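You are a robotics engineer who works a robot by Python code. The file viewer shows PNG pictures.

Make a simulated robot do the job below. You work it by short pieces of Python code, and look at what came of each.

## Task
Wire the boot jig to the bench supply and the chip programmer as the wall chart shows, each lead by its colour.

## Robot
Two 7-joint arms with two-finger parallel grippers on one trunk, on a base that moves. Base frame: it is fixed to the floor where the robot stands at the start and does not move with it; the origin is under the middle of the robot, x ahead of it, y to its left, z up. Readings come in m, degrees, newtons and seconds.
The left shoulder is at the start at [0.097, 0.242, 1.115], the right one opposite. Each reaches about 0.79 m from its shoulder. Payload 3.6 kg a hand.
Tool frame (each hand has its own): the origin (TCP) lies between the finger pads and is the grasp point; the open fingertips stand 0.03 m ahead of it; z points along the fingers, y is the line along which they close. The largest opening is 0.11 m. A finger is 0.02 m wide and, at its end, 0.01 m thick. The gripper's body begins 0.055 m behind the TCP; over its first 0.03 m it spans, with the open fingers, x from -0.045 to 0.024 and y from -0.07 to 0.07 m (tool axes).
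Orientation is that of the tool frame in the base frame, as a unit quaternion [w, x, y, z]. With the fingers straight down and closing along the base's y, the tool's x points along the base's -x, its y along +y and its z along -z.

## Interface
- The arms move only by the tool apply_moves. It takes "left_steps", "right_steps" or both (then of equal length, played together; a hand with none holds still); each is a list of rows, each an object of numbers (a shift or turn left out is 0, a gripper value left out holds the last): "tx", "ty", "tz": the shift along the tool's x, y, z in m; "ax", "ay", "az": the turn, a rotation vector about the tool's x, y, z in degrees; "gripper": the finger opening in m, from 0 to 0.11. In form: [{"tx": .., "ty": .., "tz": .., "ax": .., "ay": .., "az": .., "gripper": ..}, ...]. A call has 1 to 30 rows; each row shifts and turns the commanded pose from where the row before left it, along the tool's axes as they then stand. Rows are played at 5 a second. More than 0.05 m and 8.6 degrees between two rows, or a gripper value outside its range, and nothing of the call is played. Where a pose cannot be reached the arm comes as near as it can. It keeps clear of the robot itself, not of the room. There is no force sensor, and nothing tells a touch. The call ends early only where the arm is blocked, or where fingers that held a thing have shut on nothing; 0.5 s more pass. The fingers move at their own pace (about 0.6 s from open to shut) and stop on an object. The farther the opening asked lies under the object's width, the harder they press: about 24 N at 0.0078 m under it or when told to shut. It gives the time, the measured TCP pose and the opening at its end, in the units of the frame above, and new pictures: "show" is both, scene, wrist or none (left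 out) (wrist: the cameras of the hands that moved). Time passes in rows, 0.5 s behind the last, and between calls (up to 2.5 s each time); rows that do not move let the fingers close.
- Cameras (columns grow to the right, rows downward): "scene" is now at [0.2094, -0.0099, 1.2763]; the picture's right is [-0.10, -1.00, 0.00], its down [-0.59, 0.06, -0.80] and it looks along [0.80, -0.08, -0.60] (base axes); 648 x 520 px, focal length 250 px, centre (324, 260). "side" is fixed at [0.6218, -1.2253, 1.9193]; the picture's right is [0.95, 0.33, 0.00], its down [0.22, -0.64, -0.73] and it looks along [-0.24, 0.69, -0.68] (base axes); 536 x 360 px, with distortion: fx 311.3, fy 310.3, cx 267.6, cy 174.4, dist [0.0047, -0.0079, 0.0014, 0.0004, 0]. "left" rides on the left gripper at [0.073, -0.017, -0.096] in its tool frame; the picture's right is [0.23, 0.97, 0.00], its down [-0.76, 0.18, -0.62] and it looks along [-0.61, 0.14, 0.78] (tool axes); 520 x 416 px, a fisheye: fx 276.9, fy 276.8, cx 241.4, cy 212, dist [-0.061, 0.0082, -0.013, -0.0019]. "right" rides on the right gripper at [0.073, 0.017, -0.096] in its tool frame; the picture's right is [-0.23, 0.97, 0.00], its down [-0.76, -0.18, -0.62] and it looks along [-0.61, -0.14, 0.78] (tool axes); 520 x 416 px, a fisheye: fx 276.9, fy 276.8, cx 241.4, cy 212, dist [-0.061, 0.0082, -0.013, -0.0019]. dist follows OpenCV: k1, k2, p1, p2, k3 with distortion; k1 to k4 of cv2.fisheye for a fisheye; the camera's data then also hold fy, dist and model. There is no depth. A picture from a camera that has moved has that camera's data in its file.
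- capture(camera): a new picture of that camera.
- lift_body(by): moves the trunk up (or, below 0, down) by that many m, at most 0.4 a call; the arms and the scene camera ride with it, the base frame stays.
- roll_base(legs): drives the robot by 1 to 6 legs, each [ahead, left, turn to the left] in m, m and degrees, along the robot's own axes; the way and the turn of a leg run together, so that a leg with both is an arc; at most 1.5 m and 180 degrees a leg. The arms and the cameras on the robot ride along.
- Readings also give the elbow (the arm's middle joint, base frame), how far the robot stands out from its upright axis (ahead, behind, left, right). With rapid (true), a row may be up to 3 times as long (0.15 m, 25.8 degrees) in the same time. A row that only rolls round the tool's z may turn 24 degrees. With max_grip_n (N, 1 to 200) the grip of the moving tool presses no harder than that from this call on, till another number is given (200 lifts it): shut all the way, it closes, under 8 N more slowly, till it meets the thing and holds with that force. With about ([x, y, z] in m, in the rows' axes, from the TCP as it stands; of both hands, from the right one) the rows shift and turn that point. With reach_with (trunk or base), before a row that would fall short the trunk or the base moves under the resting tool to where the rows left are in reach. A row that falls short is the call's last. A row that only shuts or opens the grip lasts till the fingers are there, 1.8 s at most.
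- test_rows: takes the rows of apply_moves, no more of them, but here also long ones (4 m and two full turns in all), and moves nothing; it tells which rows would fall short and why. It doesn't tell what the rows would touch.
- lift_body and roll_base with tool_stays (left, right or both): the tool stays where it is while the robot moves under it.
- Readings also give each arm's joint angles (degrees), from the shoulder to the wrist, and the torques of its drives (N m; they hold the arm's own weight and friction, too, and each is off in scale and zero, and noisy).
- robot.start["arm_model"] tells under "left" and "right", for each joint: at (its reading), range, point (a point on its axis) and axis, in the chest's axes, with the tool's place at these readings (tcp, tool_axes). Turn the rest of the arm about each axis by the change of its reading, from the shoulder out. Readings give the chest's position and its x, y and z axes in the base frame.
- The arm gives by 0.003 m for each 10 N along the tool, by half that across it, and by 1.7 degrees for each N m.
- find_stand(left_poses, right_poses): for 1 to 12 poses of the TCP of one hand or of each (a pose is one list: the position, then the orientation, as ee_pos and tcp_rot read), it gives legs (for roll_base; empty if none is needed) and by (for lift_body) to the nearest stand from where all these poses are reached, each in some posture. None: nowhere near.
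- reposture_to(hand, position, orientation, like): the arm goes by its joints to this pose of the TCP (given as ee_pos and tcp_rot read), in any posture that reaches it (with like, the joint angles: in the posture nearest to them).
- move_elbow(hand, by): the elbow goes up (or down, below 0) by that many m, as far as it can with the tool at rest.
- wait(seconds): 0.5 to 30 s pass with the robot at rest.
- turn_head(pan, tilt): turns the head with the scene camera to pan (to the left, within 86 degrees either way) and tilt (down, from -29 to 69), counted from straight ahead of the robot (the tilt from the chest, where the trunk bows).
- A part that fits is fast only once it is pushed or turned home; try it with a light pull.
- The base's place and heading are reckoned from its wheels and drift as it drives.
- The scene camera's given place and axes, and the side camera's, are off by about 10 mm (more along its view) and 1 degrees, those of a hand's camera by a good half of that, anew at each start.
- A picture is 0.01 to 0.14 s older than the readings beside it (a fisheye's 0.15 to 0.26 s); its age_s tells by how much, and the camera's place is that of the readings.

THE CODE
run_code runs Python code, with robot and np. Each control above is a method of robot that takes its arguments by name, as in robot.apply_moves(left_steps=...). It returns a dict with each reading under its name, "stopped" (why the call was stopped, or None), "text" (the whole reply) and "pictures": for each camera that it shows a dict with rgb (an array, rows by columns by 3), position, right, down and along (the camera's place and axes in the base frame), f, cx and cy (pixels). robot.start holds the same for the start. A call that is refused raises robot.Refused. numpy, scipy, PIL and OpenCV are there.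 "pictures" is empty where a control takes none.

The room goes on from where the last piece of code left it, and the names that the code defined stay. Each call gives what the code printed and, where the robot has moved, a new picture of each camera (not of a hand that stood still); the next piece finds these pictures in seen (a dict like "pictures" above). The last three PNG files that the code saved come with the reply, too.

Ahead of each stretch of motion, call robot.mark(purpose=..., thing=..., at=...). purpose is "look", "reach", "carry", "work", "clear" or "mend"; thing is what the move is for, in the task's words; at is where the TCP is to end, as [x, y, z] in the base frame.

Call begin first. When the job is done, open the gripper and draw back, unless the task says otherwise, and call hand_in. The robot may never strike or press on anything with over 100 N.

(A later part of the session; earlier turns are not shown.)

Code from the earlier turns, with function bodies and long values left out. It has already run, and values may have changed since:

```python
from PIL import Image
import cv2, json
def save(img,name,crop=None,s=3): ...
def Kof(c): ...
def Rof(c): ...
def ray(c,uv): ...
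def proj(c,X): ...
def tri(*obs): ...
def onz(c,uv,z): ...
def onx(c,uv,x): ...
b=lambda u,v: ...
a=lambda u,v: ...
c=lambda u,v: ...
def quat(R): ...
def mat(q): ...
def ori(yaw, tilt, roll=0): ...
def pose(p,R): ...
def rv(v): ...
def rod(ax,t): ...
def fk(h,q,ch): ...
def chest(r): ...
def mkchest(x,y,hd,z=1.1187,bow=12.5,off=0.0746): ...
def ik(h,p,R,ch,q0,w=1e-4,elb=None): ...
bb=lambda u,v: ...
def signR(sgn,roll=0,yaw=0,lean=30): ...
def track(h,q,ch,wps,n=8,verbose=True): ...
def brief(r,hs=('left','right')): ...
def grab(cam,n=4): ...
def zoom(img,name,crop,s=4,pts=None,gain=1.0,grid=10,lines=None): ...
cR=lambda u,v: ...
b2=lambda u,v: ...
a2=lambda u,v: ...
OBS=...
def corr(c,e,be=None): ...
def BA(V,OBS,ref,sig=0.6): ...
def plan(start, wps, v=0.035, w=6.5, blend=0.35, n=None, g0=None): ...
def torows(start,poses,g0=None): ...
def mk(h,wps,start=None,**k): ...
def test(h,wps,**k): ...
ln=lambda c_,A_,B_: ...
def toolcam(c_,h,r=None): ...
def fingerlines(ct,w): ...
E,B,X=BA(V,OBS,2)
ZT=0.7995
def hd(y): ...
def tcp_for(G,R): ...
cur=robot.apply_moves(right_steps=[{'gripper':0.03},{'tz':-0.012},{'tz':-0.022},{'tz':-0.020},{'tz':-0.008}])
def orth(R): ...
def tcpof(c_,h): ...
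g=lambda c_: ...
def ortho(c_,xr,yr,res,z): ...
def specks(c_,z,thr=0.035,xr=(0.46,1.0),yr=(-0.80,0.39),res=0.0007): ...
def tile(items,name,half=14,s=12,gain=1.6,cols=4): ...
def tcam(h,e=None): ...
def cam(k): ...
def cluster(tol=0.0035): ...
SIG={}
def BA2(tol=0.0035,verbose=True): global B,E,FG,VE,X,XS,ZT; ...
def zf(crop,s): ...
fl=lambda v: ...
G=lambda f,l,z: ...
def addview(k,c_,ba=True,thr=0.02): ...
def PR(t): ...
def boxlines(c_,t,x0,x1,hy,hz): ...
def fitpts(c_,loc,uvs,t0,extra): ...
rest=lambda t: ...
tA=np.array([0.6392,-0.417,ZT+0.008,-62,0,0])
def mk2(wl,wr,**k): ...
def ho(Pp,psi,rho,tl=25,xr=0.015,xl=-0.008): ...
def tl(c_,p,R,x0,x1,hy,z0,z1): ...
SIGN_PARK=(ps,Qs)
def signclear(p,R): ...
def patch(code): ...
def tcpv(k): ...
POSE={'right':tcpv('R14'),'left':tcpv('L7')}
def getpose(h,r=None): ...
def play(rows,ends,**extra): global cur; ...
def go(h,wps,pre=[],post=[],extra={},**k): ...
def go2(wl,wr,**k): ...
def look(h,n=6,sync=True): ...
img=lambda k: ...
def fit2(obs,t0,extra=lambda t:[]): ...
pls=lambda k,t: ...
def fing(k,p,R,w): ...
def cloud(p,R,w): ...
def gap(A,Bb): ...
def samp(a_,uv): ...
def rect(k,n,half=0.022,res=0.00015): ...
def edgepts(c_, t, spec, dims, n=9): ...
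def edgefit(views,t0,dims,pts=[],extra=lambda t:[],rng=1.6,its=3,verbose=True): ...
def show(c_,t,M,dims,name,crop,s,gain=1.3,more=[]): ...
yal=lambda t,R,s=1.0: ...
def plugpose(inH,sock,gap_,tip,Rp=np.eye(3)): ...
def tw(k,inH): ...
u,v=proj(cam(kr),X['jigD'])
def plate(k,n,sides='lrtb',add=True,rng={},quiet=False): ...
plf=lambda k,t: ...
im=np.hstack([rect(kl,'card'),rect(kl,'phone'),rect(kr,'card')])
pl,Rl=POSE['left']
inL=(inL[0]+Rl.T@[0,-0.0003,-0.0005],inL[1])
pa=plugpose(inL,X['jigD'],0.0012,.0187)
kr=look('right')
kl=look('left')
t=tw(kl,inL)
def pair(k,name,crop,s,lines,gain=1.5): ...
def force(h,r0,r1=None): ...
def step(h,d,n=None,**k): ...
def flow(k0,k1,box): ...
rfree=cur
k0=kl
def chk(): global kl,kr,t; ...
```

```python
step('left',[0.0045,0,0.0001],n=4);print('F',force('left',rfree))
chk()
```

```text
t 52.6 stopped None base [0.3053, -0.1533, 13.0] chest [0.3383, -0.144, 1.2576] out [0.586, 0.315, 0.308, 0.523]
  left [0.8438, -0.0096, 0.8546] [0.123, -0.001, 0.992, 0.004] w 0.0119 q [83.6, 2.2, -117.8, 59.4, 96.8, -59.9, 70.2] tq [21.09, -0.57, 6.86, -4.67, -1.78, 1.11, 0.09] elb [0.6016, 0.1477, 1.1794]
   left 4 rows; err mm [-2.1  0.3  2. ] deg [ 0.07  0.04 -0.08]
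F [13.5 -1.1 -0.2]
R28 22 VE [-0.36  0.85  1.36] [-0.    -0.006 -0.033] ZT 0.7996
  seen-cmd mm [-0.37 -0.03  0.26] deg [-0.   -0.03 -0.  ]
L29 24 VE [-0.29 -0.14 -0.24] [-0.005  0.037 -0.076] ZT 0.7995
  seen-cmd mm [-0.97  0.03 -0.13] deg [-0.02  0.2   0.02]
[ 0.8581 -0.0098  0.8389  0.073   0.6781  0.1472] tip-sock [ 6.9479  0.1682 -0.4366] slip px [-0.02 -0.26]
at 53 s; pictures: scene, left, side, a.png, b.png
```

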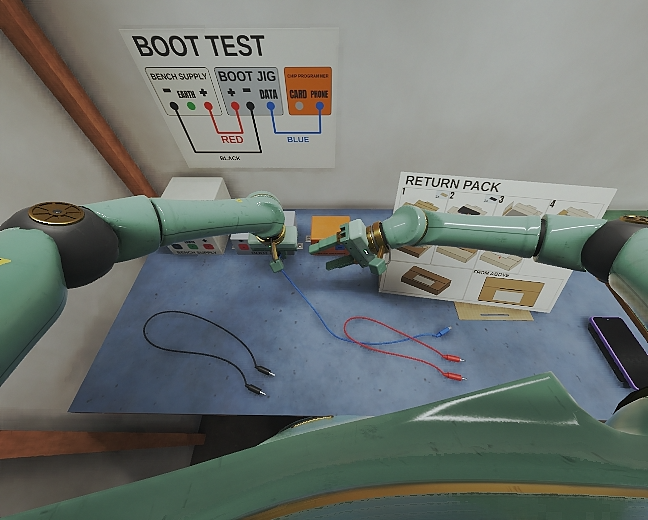

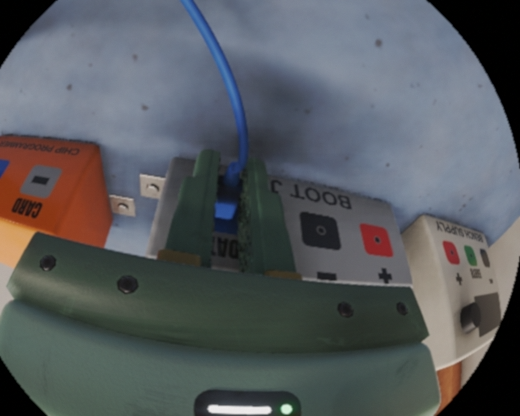

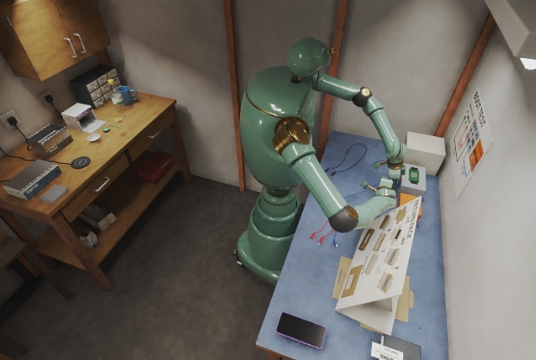

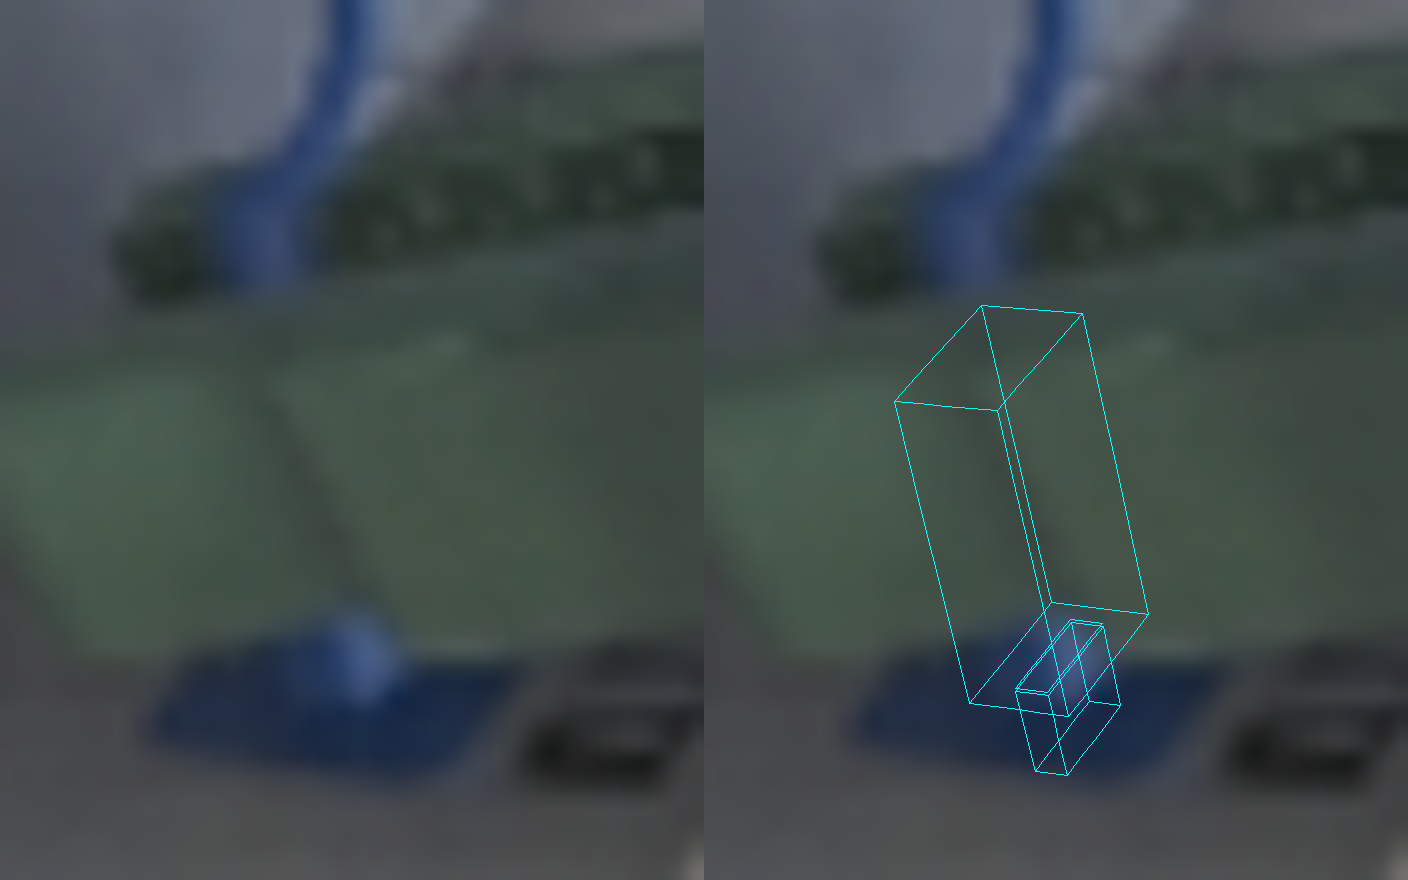

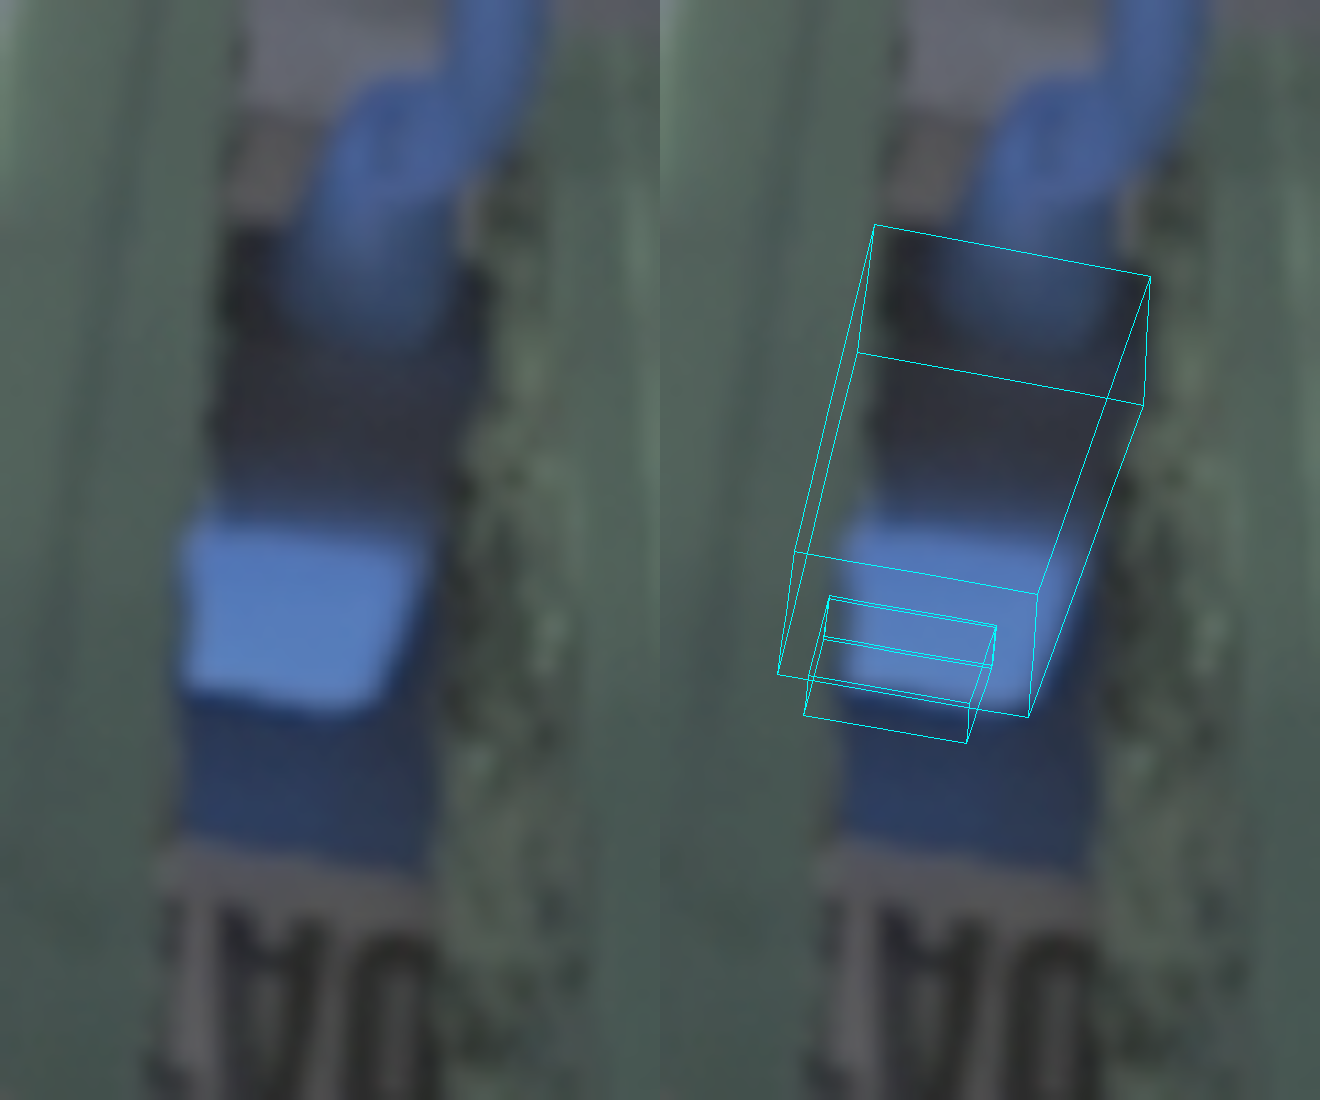

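```python
step('left',[0.0015,0,0],n=2);print('F',force('left',rfree))
chk()
```

```text
t 53.1 stopped None base [0.3053, -0.1533, 13.0] chest [0.3375, -0.1433, 1.2584] out [0.587, 0.315, 0.308, 0.523]
  left [0.8438, -0.0096, 0.8547] [0.122, -0.001, 0.992, 0.004] w 0.0119 q [83.5, 2.1, -117.7, 59.1, 97.0, -60.1, 69.9] tq [22.33, -0.87, 7.21, -5.38, -2.14, 1.4, 0.12] elb [0.6016, 0.1477, 1.1794]
   left 2 rows; err mm [-2.6  0.2  2.1] deg [ 0.1  -0.04 -0.1 ]
F [16.9 -1.7 -0.6]
R30 23 VE [ 0.37 -0.44  0.28] [ 0.043  0.024 -0.019] ZT 0.7995
  seen-cmd mm [0.07 0.28 0.05] deg [-0.08  0.09 -0.02]
L31 24 VE [-0.25 -0.14 -0.27] [ 0.004  0.01  -0.059] ZT 0.7995
  seen-cmd mm [-1.42 -0.05  0.02] deg [ 0.03  0.11 -0.06]
[ 0.8581 -0.0099  0.8389  0.0174  0.7785  0.1659] tip-sock [ 6.9365  0.1243 -0.388 ] slip px [-0.06 -0.34]
at 53 s; pictures: scene, side, a.png, b.png
```

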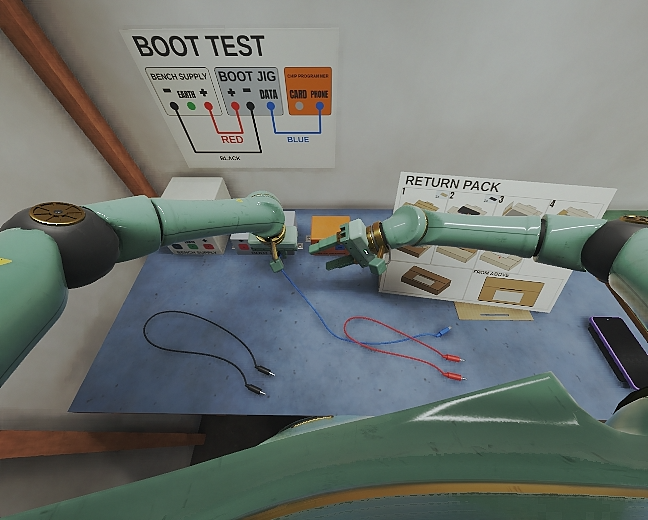

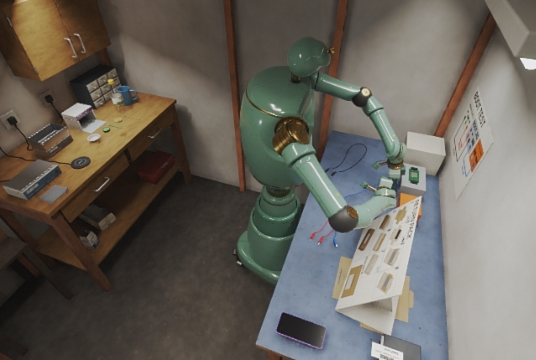

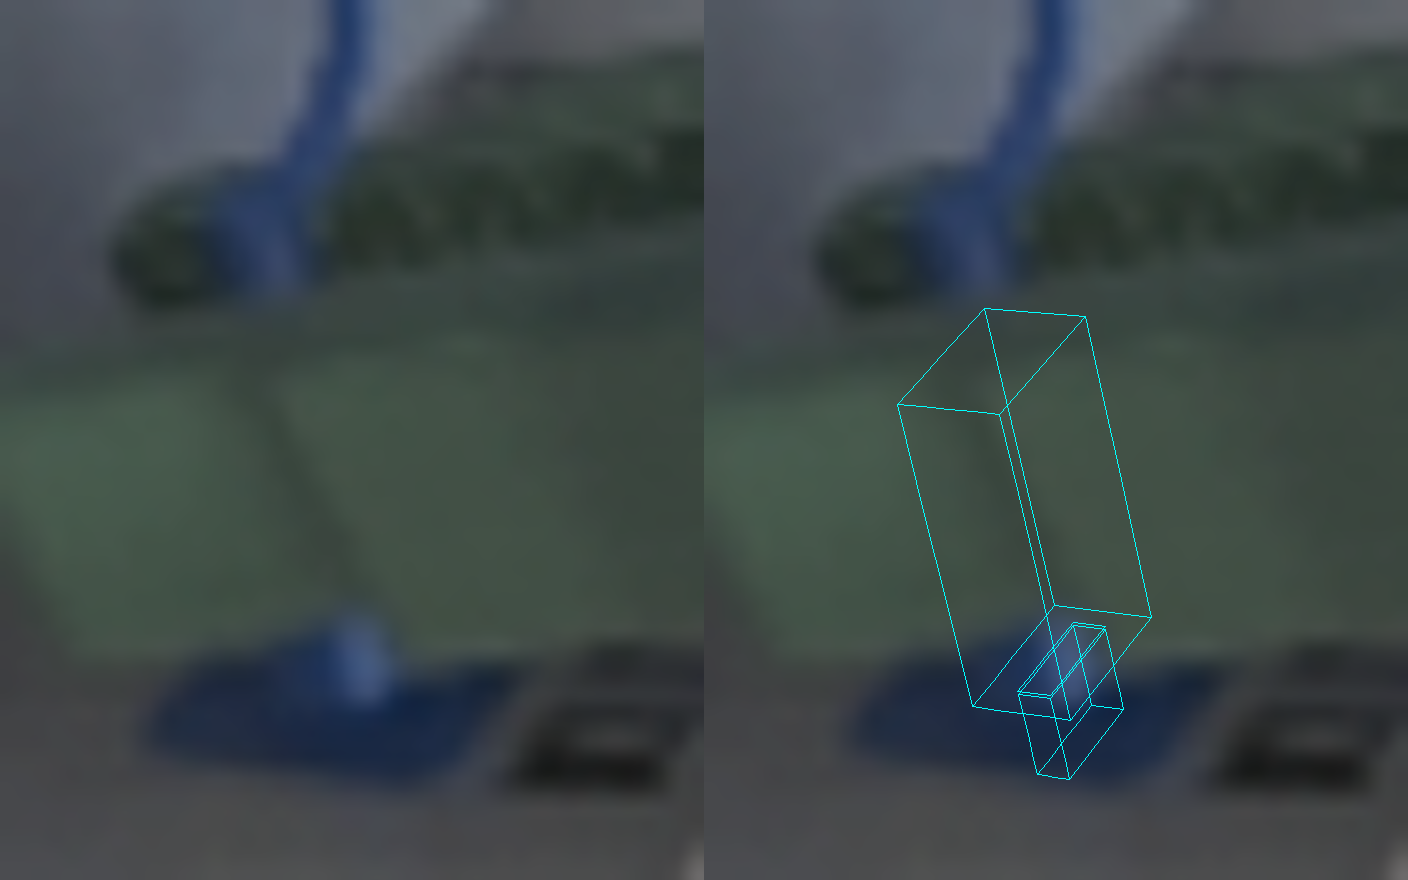

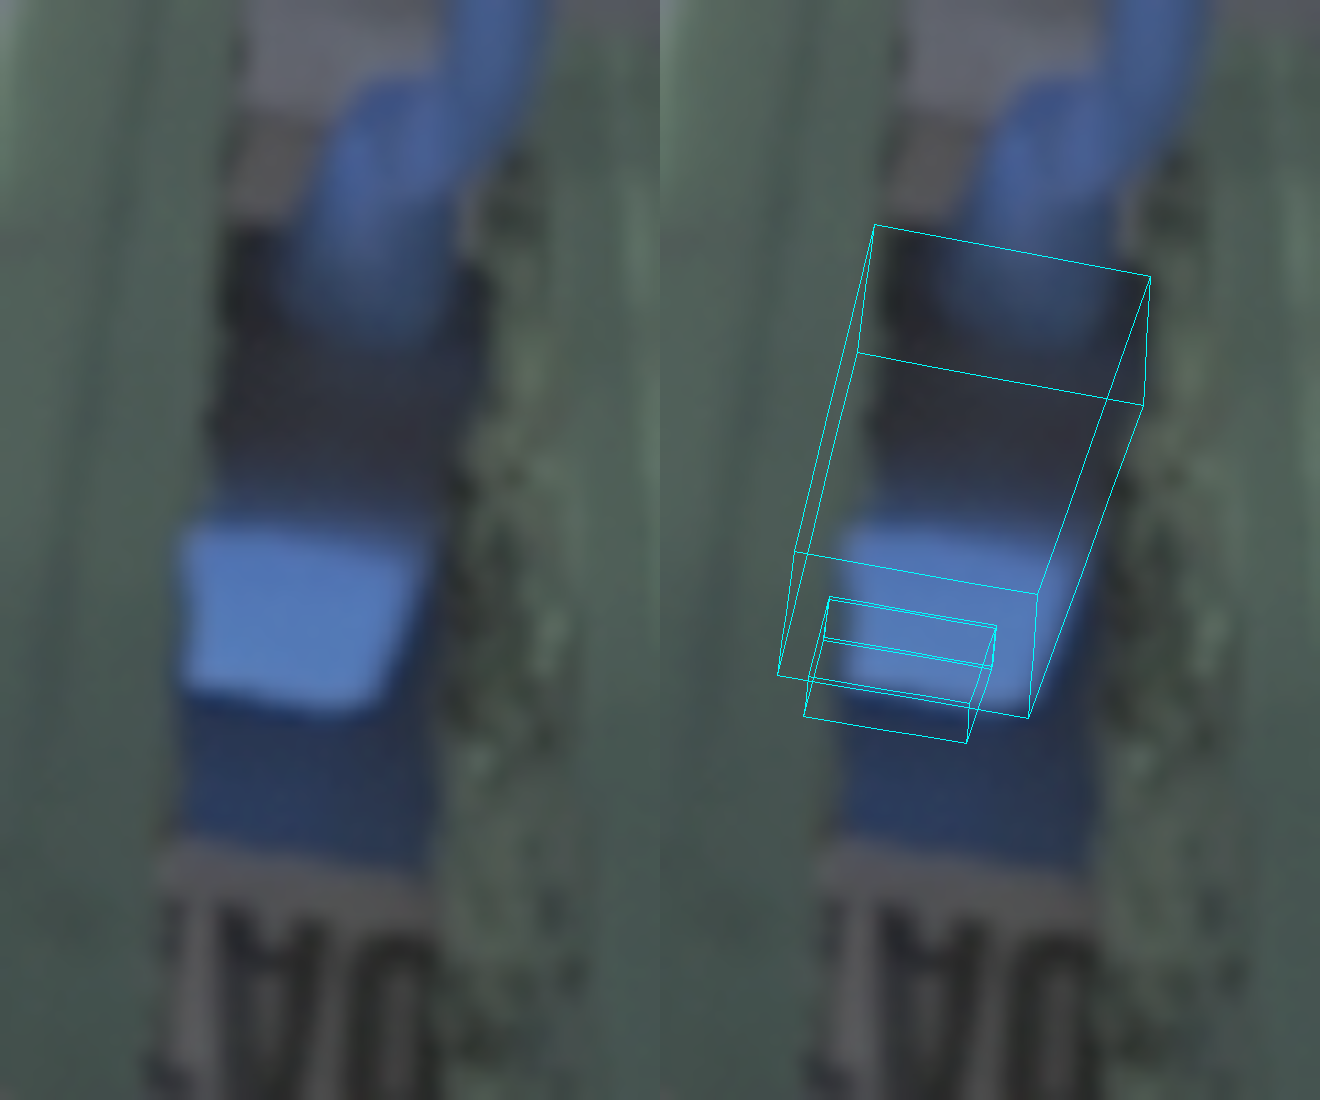

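```python
step('left',[-0.0065,0,0],n=4);print('F',force('left',rfree))
chk()
ks=look('scene');zs=zoom(img(ks),'c.png',(330,300,475,395),9)
```

```text
t 54.7 stopped None base [0.3054, -0.1534, 13.0] chest [0.3395, -0.1441, 1.2585] out [0.586, 0.315, 0.308, 0.524]
  left [0.8438, -0.0095, 0.8546] [0.125, -0.002, 0.992, 0.004] w 0.0119 q [83.9, 2.7, -117.9, 60.8, 95.9, -59.7, 71.3] tq [19.97, -0.33, 6.37, -1.99, -0.44, 0.15, 0.11] elb [0.6043, 0.1523, 1.1787]
   left 4 rows; err mm [5.3 0.4 2. ] deg [ 0.07 -0.48  0.07]
F [0.2 0.8 7.3]
R32 21 VE [ 0.57  0.24 -0.39] [-0.02   0.018  0.029] ZT 0.7994
  seen-cmd mm [ 1.55 -0.3  -0.76] deg [0.01 0.08 0.01]
L33 25 VE [-0.96  0.18  0.29] [-0.014  0.008 -0.022] ZT 0.7994
  seen-cmd mm [ 6.28  0.14 -0.12] deg [-0.06 -0.35 -0.01]
[ 0.858  -0.0098  0.8389  0.0084  0.4336  0.1139] tip-sock [ 6.9197  0.1572 -0.272 ] slip px [-0.28 -0.32]
S34 174 VE [ 0.01  0.01 -0.35] [-0.006 -0.003  0.007] ZT 0.7994
at 55 s; pictures: scene, side, a.png, b.png, c.png
```

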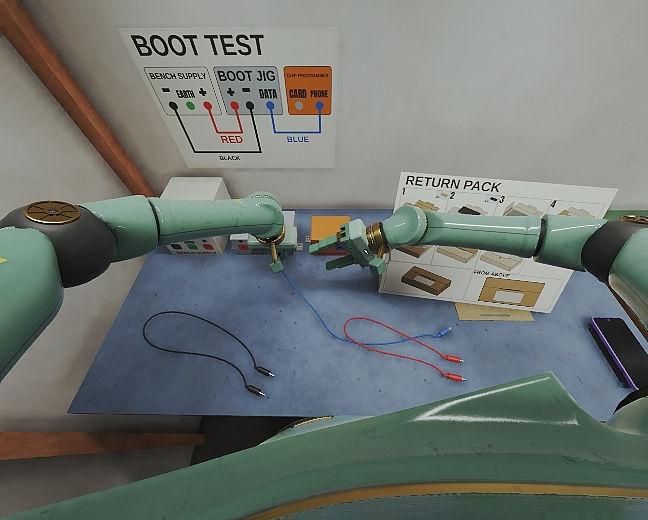

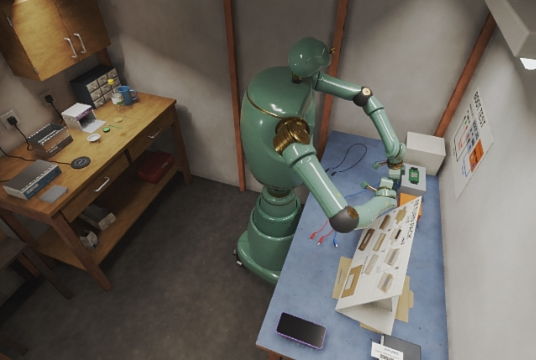

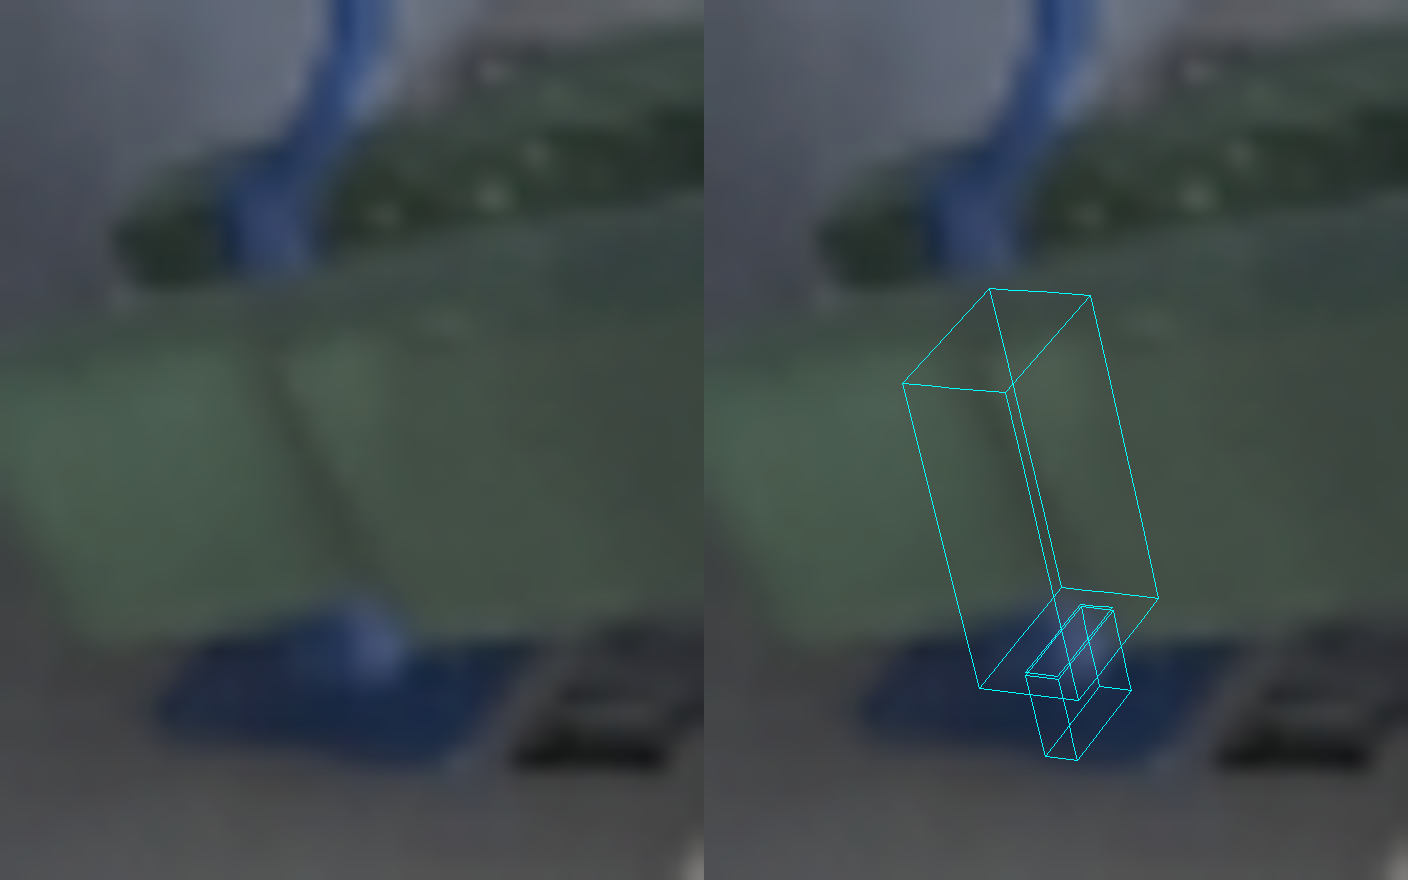

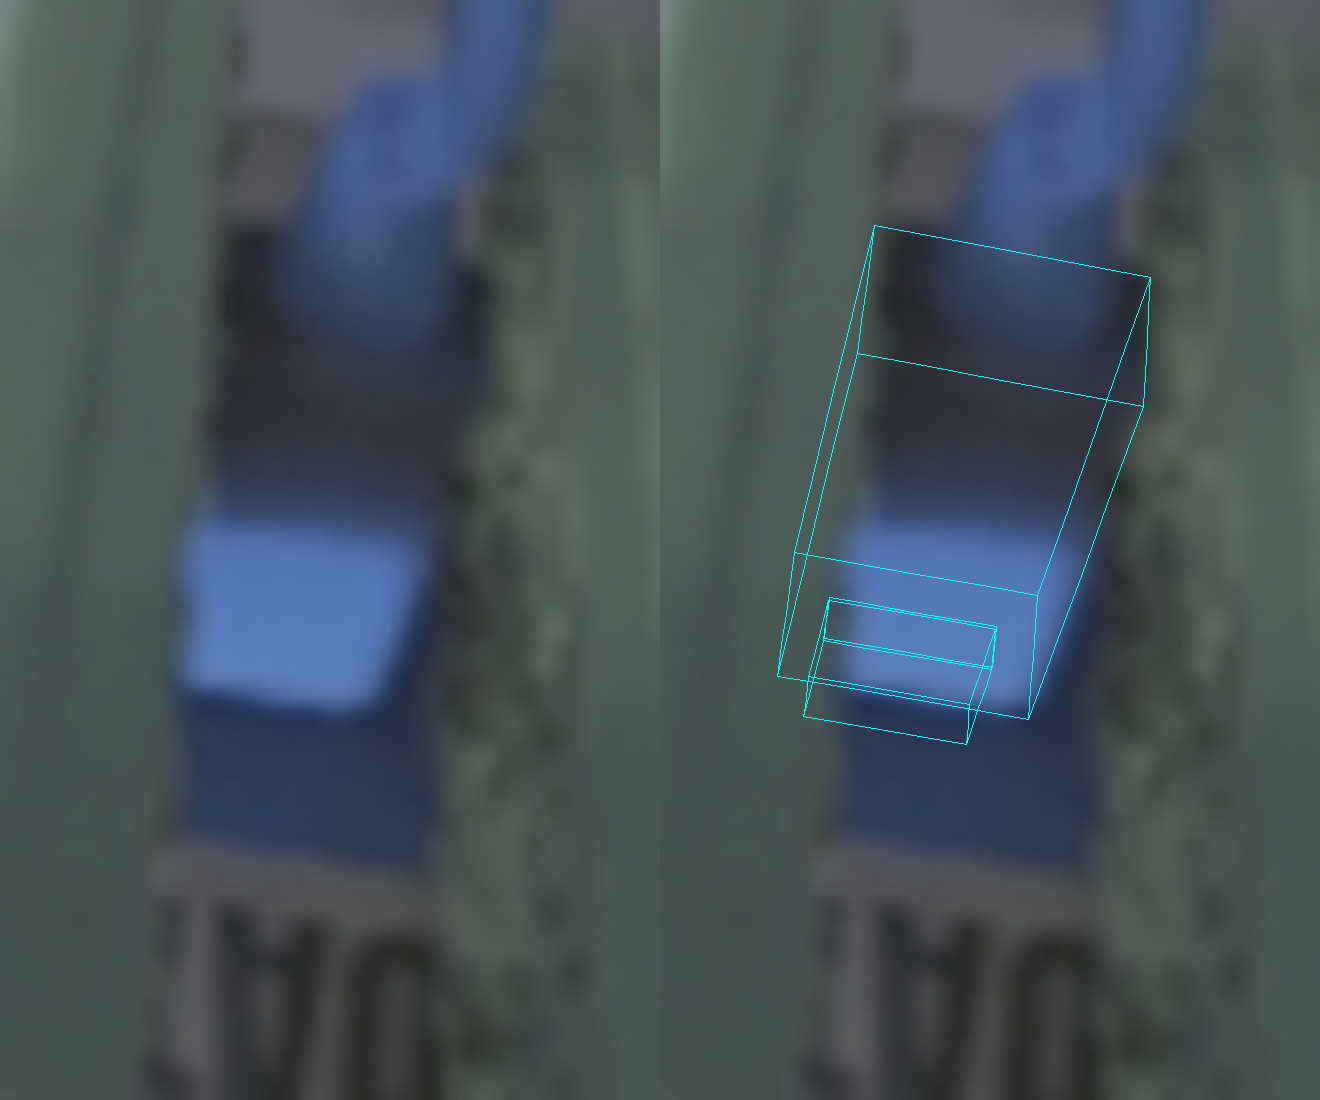

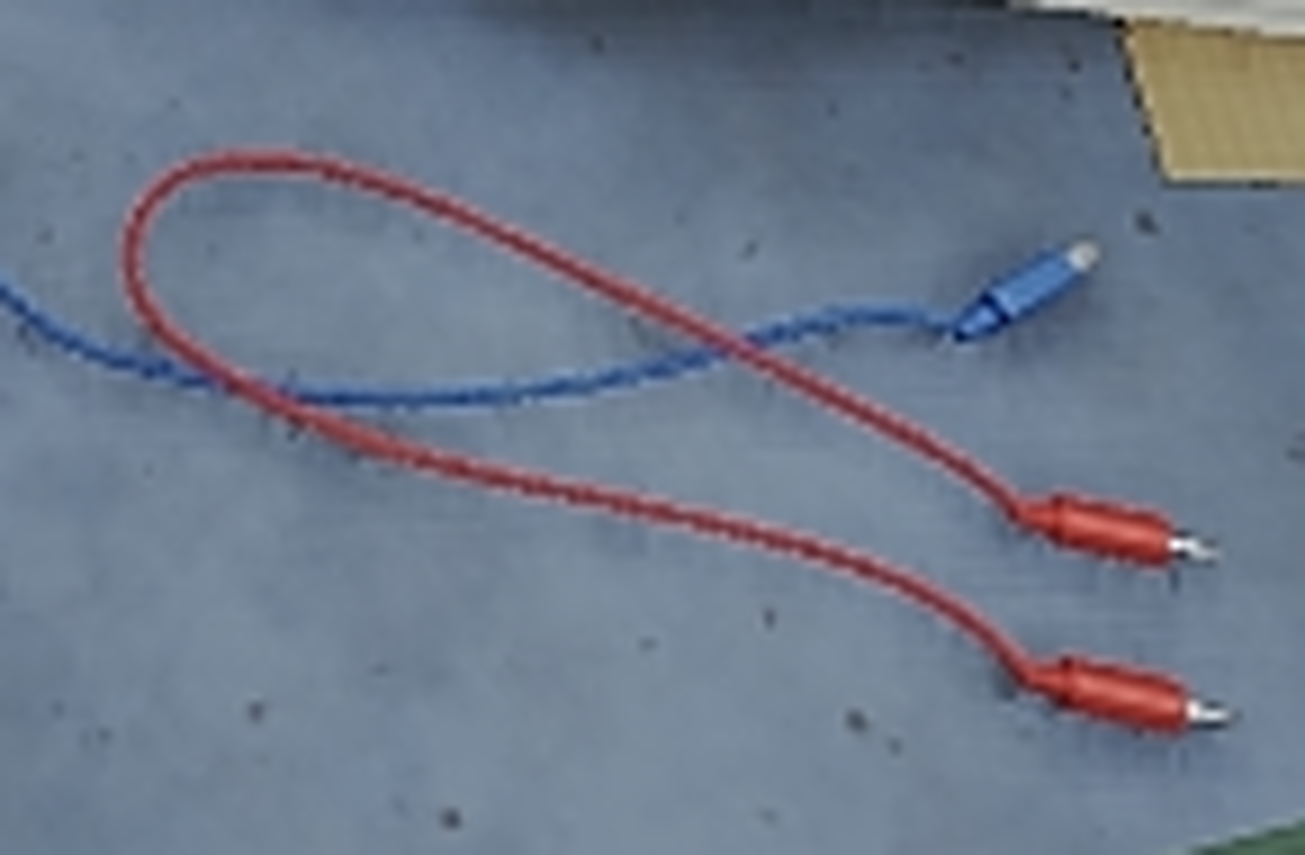

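```python
step('left',[-0.0011,0,0],n=1);print('F',force('left',rfree))
chk()
```

```text
t 55.2 stopped None base [0.3054, -0.1534, 13.0] chest [0.3411, -0.1443, 1.2588] out [0.586, 0.315, 0.308, 0.524]
  left [0.8437, -0.0095, 0.8546] [0.125, -0.003, 0.992, 0.004] w 0.0119 q [84.0, 2.9, -118.0, 61.2, 95.7, -59.6, 71.6] tq [19.11, 0.05, 5.38, -0.57, -0.17, 0.04, 0.17] elb [0.6059, 0.151, 1.1844]
   left 1 rows; err mm [-0.   0.2  2.1] deg [ 0.1  -0.13  0.19]
F [-2.1  0.9  6. ]
R35 22 VE [1.28 0.09 0.01] [-0.015  0.026  0.025] ZT 0.7993
  seen-cmd mm [-0.04 -0.04 -0.28] deg [ 0.02 -0.02 -0.03]
L36 25 VE [-0.93  0.28  0.03] [ 0.008 -0.    -0.024] ZT 0.7993
  seen-cmd mm [0.85 0.1  0.21] deg [-0.02 -0.04 -0.  ]
[ 0.8579 -0.0097  0.8389  0.0099  0.4263  0.1019] tip-sock [ 6.8387  0.1636 -0.0708] slip px [-0.24 -0.3 ]
at 55 s; pictures: scene, side, a.png, b.png
```

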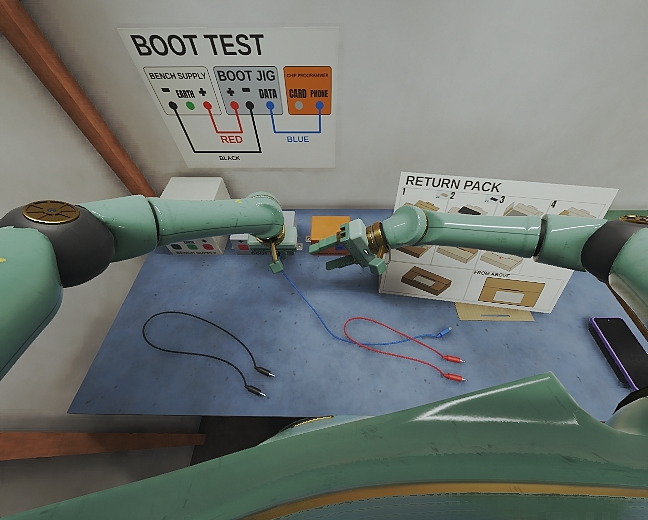

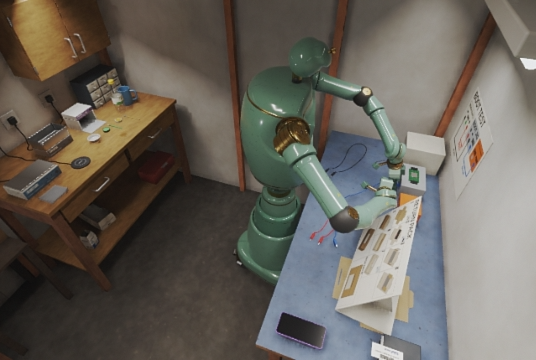

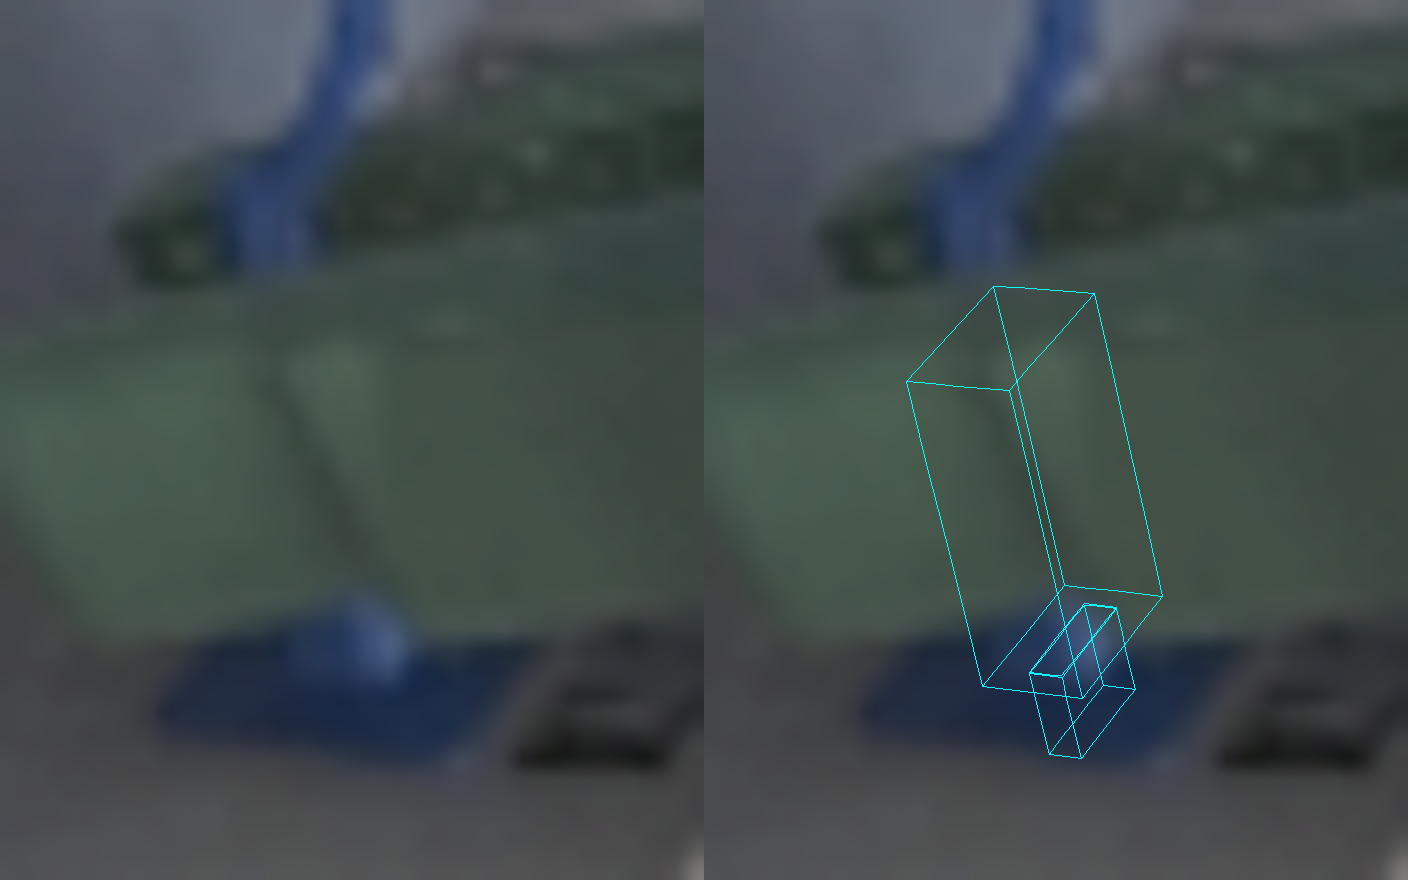

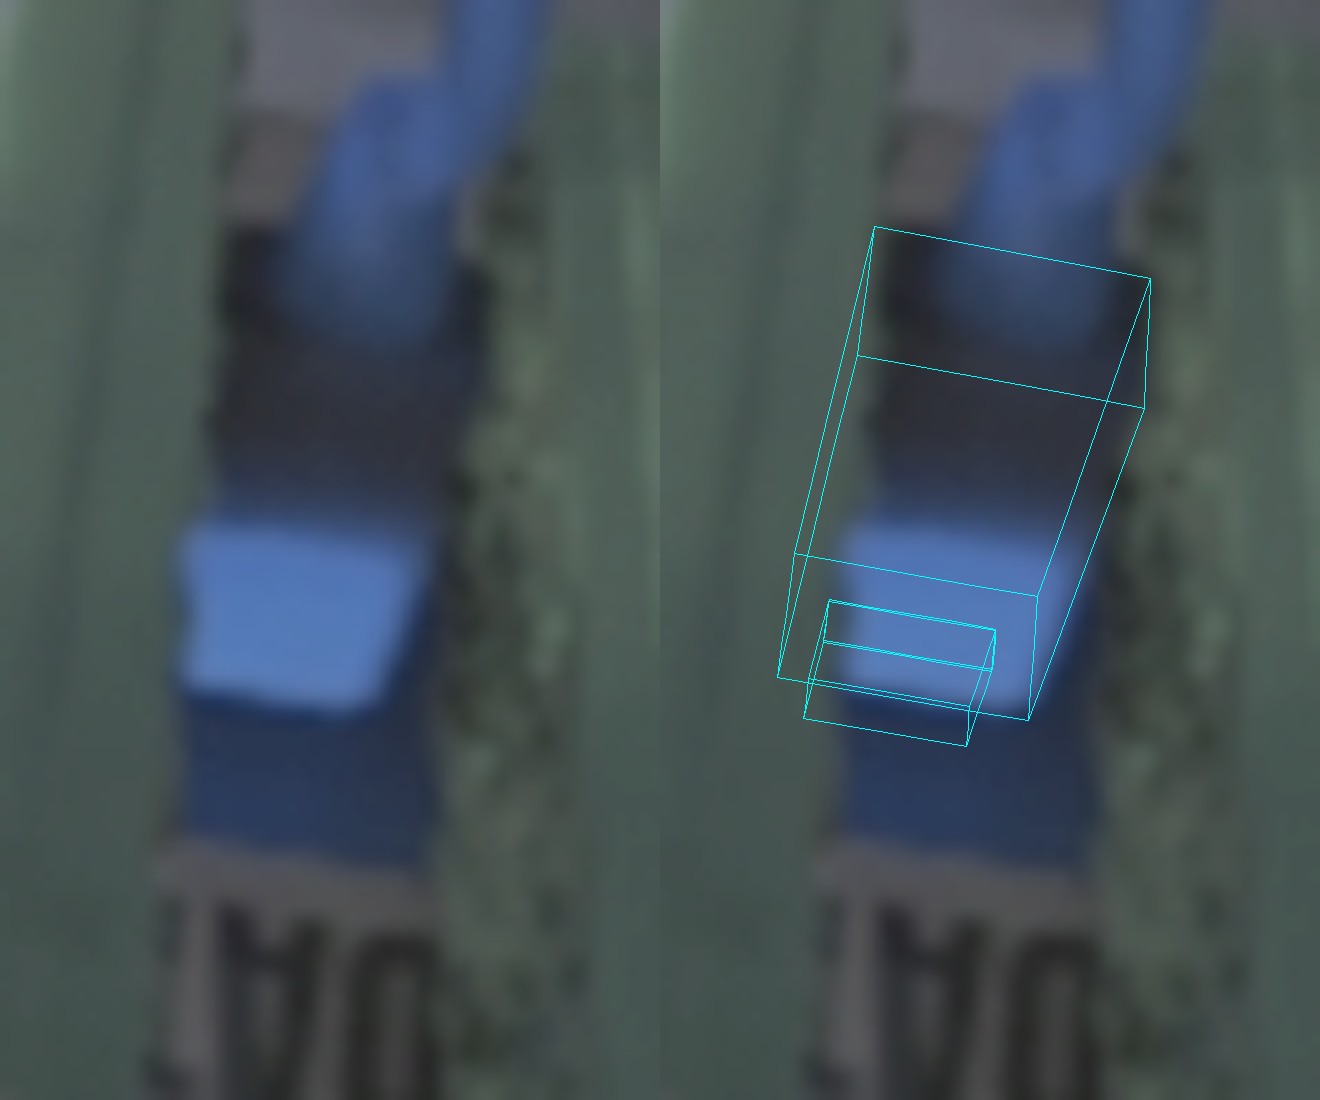

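```python
def tq(h,wps):
    s=POSE[h];rows=torows(s,[(np.array(w[0],float),w[1],None) for w in wps]);return robot.test_rows(**{h+'_steps':rows})['text']
pl,Rl=POSE['left'];upL=(pl+[-0.03,0,0.08],Rl)
pr,Rr=POSE['right']
def tq2(wl,wr):
    n=max(len(wl),len(wr));wl=wl+[wl[-1]]*(n-len(wl));wr=wr+[wr[-1]]*(n-len(wr))
    return robot.test_rows(left_steps=torows(POSE['left'],[(np.array(w[0],float),w[1],None) for w in wl]),right_steps=torows(POSE['right'],[(np.array(w[0],float),w[1],None) for w in wr]))['text']
park=[([0.70,-0.25,1.0],ori(-30,0,20)),([0.70,-0.58,1.15],ori(-70,0,0))]
for tilt in (12,18,22,28):
    Rk=ori(0,tilt);print('phone',tilt,tq2([upL,upL,(np.array([0.85,-0.176,0.839])-Rk@[0,0,.02],Rk),(np.array([0.857,-0.176,0.839])-Rk@[0,0,.02],Rk)],park))
for nm,xy,yw_ in(('red2',(0.578,-0.421),-103),('red1',(0.54,-0.412),-103),('blk1',(0.515,0.015),-112),('blk2',(0.553,0.0),-112)):
    Rk=ori(yw_,24);print(nm,tq2([upL,upL,(tcp_for([*xy,0.86],Rk),Rk),(tcp_for([*xy,0.804],Rk),Rk)],park))
Rk=ori(0,24);print('sup',tq2([upL,(tcp_for([0.86,0.284,0.837],Rk),Rk)],park))
Rk=ori(-62,-10);print('A',tq('right',[park[0],(tcp_for([0.645,-0.43,0.85],Rk),Rk),(tcp_for([0.645,-0.43,0.803],Rk),Rk)]))
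cs=cam(ks);red=[(1015,510),(950,465),(800,385),(650,305),(500,232),(380,180),(260,160),(180,178),(135,235),(140,310),(200,365),(330,428),(500,480),(700,520),(850,562),(950,610),(1025,675)]
Q=np.array([onz(cs,zs(*q),ZT+.003) for q in red]);print(np.linalg.norm(np.diff(Q,axis=0),axis=1).sum())
```

```text
phone 12 left hand would fall short: row 3, 4 (row 3: joint 2 at its end (1 is at the shoulder); short by 0.01 m and 0.0 degrees; the last pose is in reach with the trunk moved by -0.15 m; with reach_with the robot looks for a place from which the rows are in reach)
phone 18 every row is in reach
phone 22 every row is in reach
phone 28 every row is in reach
red2 left hand would fall short: row 3, 4 (row 3: joint 2 at its end (1 is at the shoulder); short by 0.059 m and 13.0 degrees; no clear posture reaches the last pose from here; it does with the base 0.0 m ahead and -0.1 to the left; with reach_with the robot looks for a place from which the rows are in reach)
red1 left hand would fall short: row 3, 4 (row 3: the arm would meet the robot's body; short by 0.045 m and 10.0 degrees; no clear posture reaches the last pose from here; it does with the base -0.071 m ahead and -0.071 to the left; it does with the tool turned by [-25.0, -14.0, 8.0] degrees about the base axes; with reach_with the robot looks for a place from which the rows are in reach)
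blk1 every row is in reach
blk2 every row is in reach
sup every row is in reach
A every row is in reach
0.5038895160169463
at 55 s; pictures: scene, side
```

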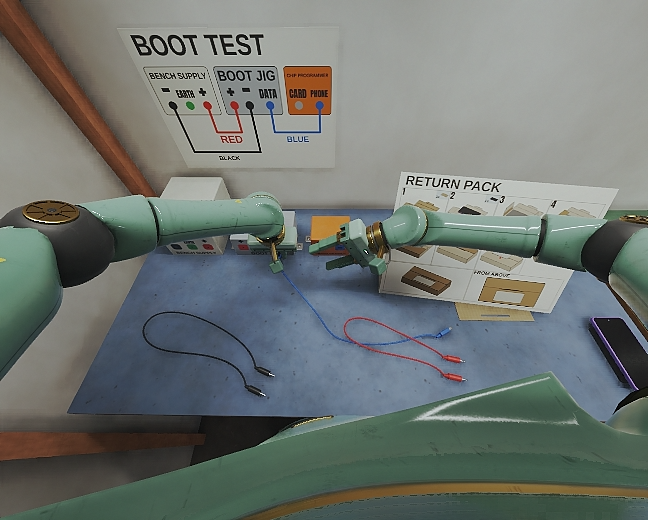

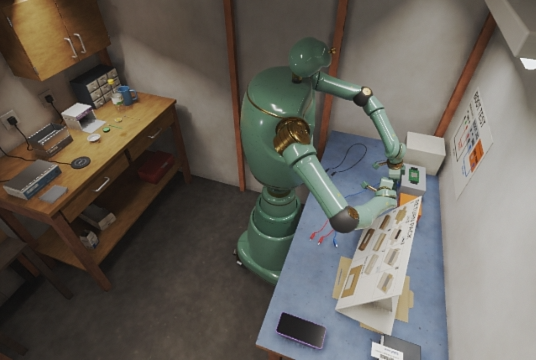

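```python
pl,Rl=POSE['left'];pr,Rr=POSE['right']
Pp=np.array([0.745,-0.09,0.91]);l,_=ho(Pp,-15,60,tl=22)
wl=[(pl-0.05*Rl[:,2],Rl),(l[0]-0.055*l[1][:,2],l[1])]
Cc=np.array([tA[0],tA[1],0]);yw=-62;f_,l_=hd(yw),hd(yw+90);Rc=ori(yw,-10)
Rm=ori(-25,0,25)
wr=[(tcp_for([0.70,-0.25,0.91],Rm),Rm,0.04),(G(0.012,0,0.075),Rc,0.03),(G(0.0135,0,0.026),Rc)]
robot.mark(purpose='clear',thing='blue lead, small plug',at=fl(wl[-1][0]))
play({'left_steps':[{'gripper':0.032}]},{'left':(pl+[-0.0015,0,0],Rl)})
rows=mk2(wl,wr,blend=0.5);n=len(rows['left_steps']);rows['left_steps']=mk('left',wl,v=0.02,blend=0.5);rows['left_steps']+=[{'tx':0}]*(n-len(rows['left_steps']))
def signgap(p,R,w):
    Cq=np.vstack(cloud(p,R,w));d=(Cq-SIGN_PARK[0])@SIGN_PARK[1]
    e=np.stack([np.maximum(np.abs(d[:,0])-0.211,0),np.abs(d[:,1]),np.maximum(-0.014-d[:,2],0)],1);return round(float(np.linalg.norm(e,axis=1).min()),3)
print([signgap(p_,R_2,.04) for p_,R_2,_ in plan(POSE['right'],wr,blend=.5,n=n)])
t_=robot.test_rows(**rows)['text'];print(t_)
robot.mark(purpose='reach',thing='blue lead, big plug',at=fl(G(0.0135,0,0.004)))
if 'every row' in t_:
    play(rows,{'left':wl[-1][:2],'right':wr[-1][:2]})
    kr=look('right');kl=look('left')
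    z1=pair(kr,'a.png',(200,40,290,180),8,boxlines(cam(kr),tA,-.012,.012,.004,.008))
    zoom(img(kl),'b.png',(180,100,480,320),4)
```

```text
t 56.5 stopped None base [0.3054, -0.1534, 13.0] chest [0.3409, -0.1434, 1.2585] out [0.584, 0.315, 0.31, 0.524]
  left [0.8424, -0.0099, 0.8541] [0.129, -0.002, 0.992, 0.003] w 0.0323 q [84.1, 3.1, -118.2, 61.8, 94.9, -59.2, 72.3] tq [16.46, -0.74, 4.7, -1.0, -0.24, 0.17, 0.14] elb [0.6021, 0.1573, 1.1834]
   left 1 rows; err mm [-0.8 -0.2  1.5] deg [ 0.02 -0.58  0.06]
[0.018, 0.028, 0.042, 0.05, 0.064, 0.071, 0.075, 0.082, 0.079, 0.079, 0.078, 0.077, 0.076, 0.075, 0.067, 0.056, 0.05]
every row is in reach
t 60.3 stopped None base [0.3054, -0.1534, 13.0] chest [0.34, -0.1437, 1.2568] out [0.461, 0.315, 0.456, 0.614]
  left [0.7155, -0.045, 0.9741] [0.153, 0.073, 0.947, -0.273] w 0.0323 q [91.7, 32.7, -110.4, 111.8, 84.7, -39.5, 72.7] tq [13.09, 0.02, 6.26, 0.91, -0.01, 0.59, 0.07] elb [0.5432, 0.2997, 1.23]
  right [0.647, -0.4318, 0.8524] [-0.073, 0.511, 0.855, 0.048] w 0.0301 q [72.3, 81.2, -112.7, 122.5, -126.8, 57.8, -75.1] tq [7.11, 3.18, 3.06, 2.0, 0.12, -0.1, -0.07] elb [0.542, -0.6581, 1.2167]
   left 17 rows; err mm [-0.4 -0.5  1. ] deg [ 0.27 -0.33  0.36]
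   right 17 rows; err mm [-1.   1.7 -2.4] deg [ 0.22 -0.37  0.23]
R37 13 VE [-0.03  0.92 -2.03] [ 0.009  0.    -0.002] ZT 0.7992
  seen-cmd mm [-1.71  1.05 -0.8 ] deg [ 0.32 -0.22  0.23]
L38 30 VE [-0.2  -0.78 -0.27] [ 0.011  0.009 -0.019] ZT 0.7992
  seen-cmd mm [ 0.42 -0.29 -0.33] deg [ 0.08 -0.3   0.33]
at 60 s; pictures: scene, right, left, side, a.png, b.png
```

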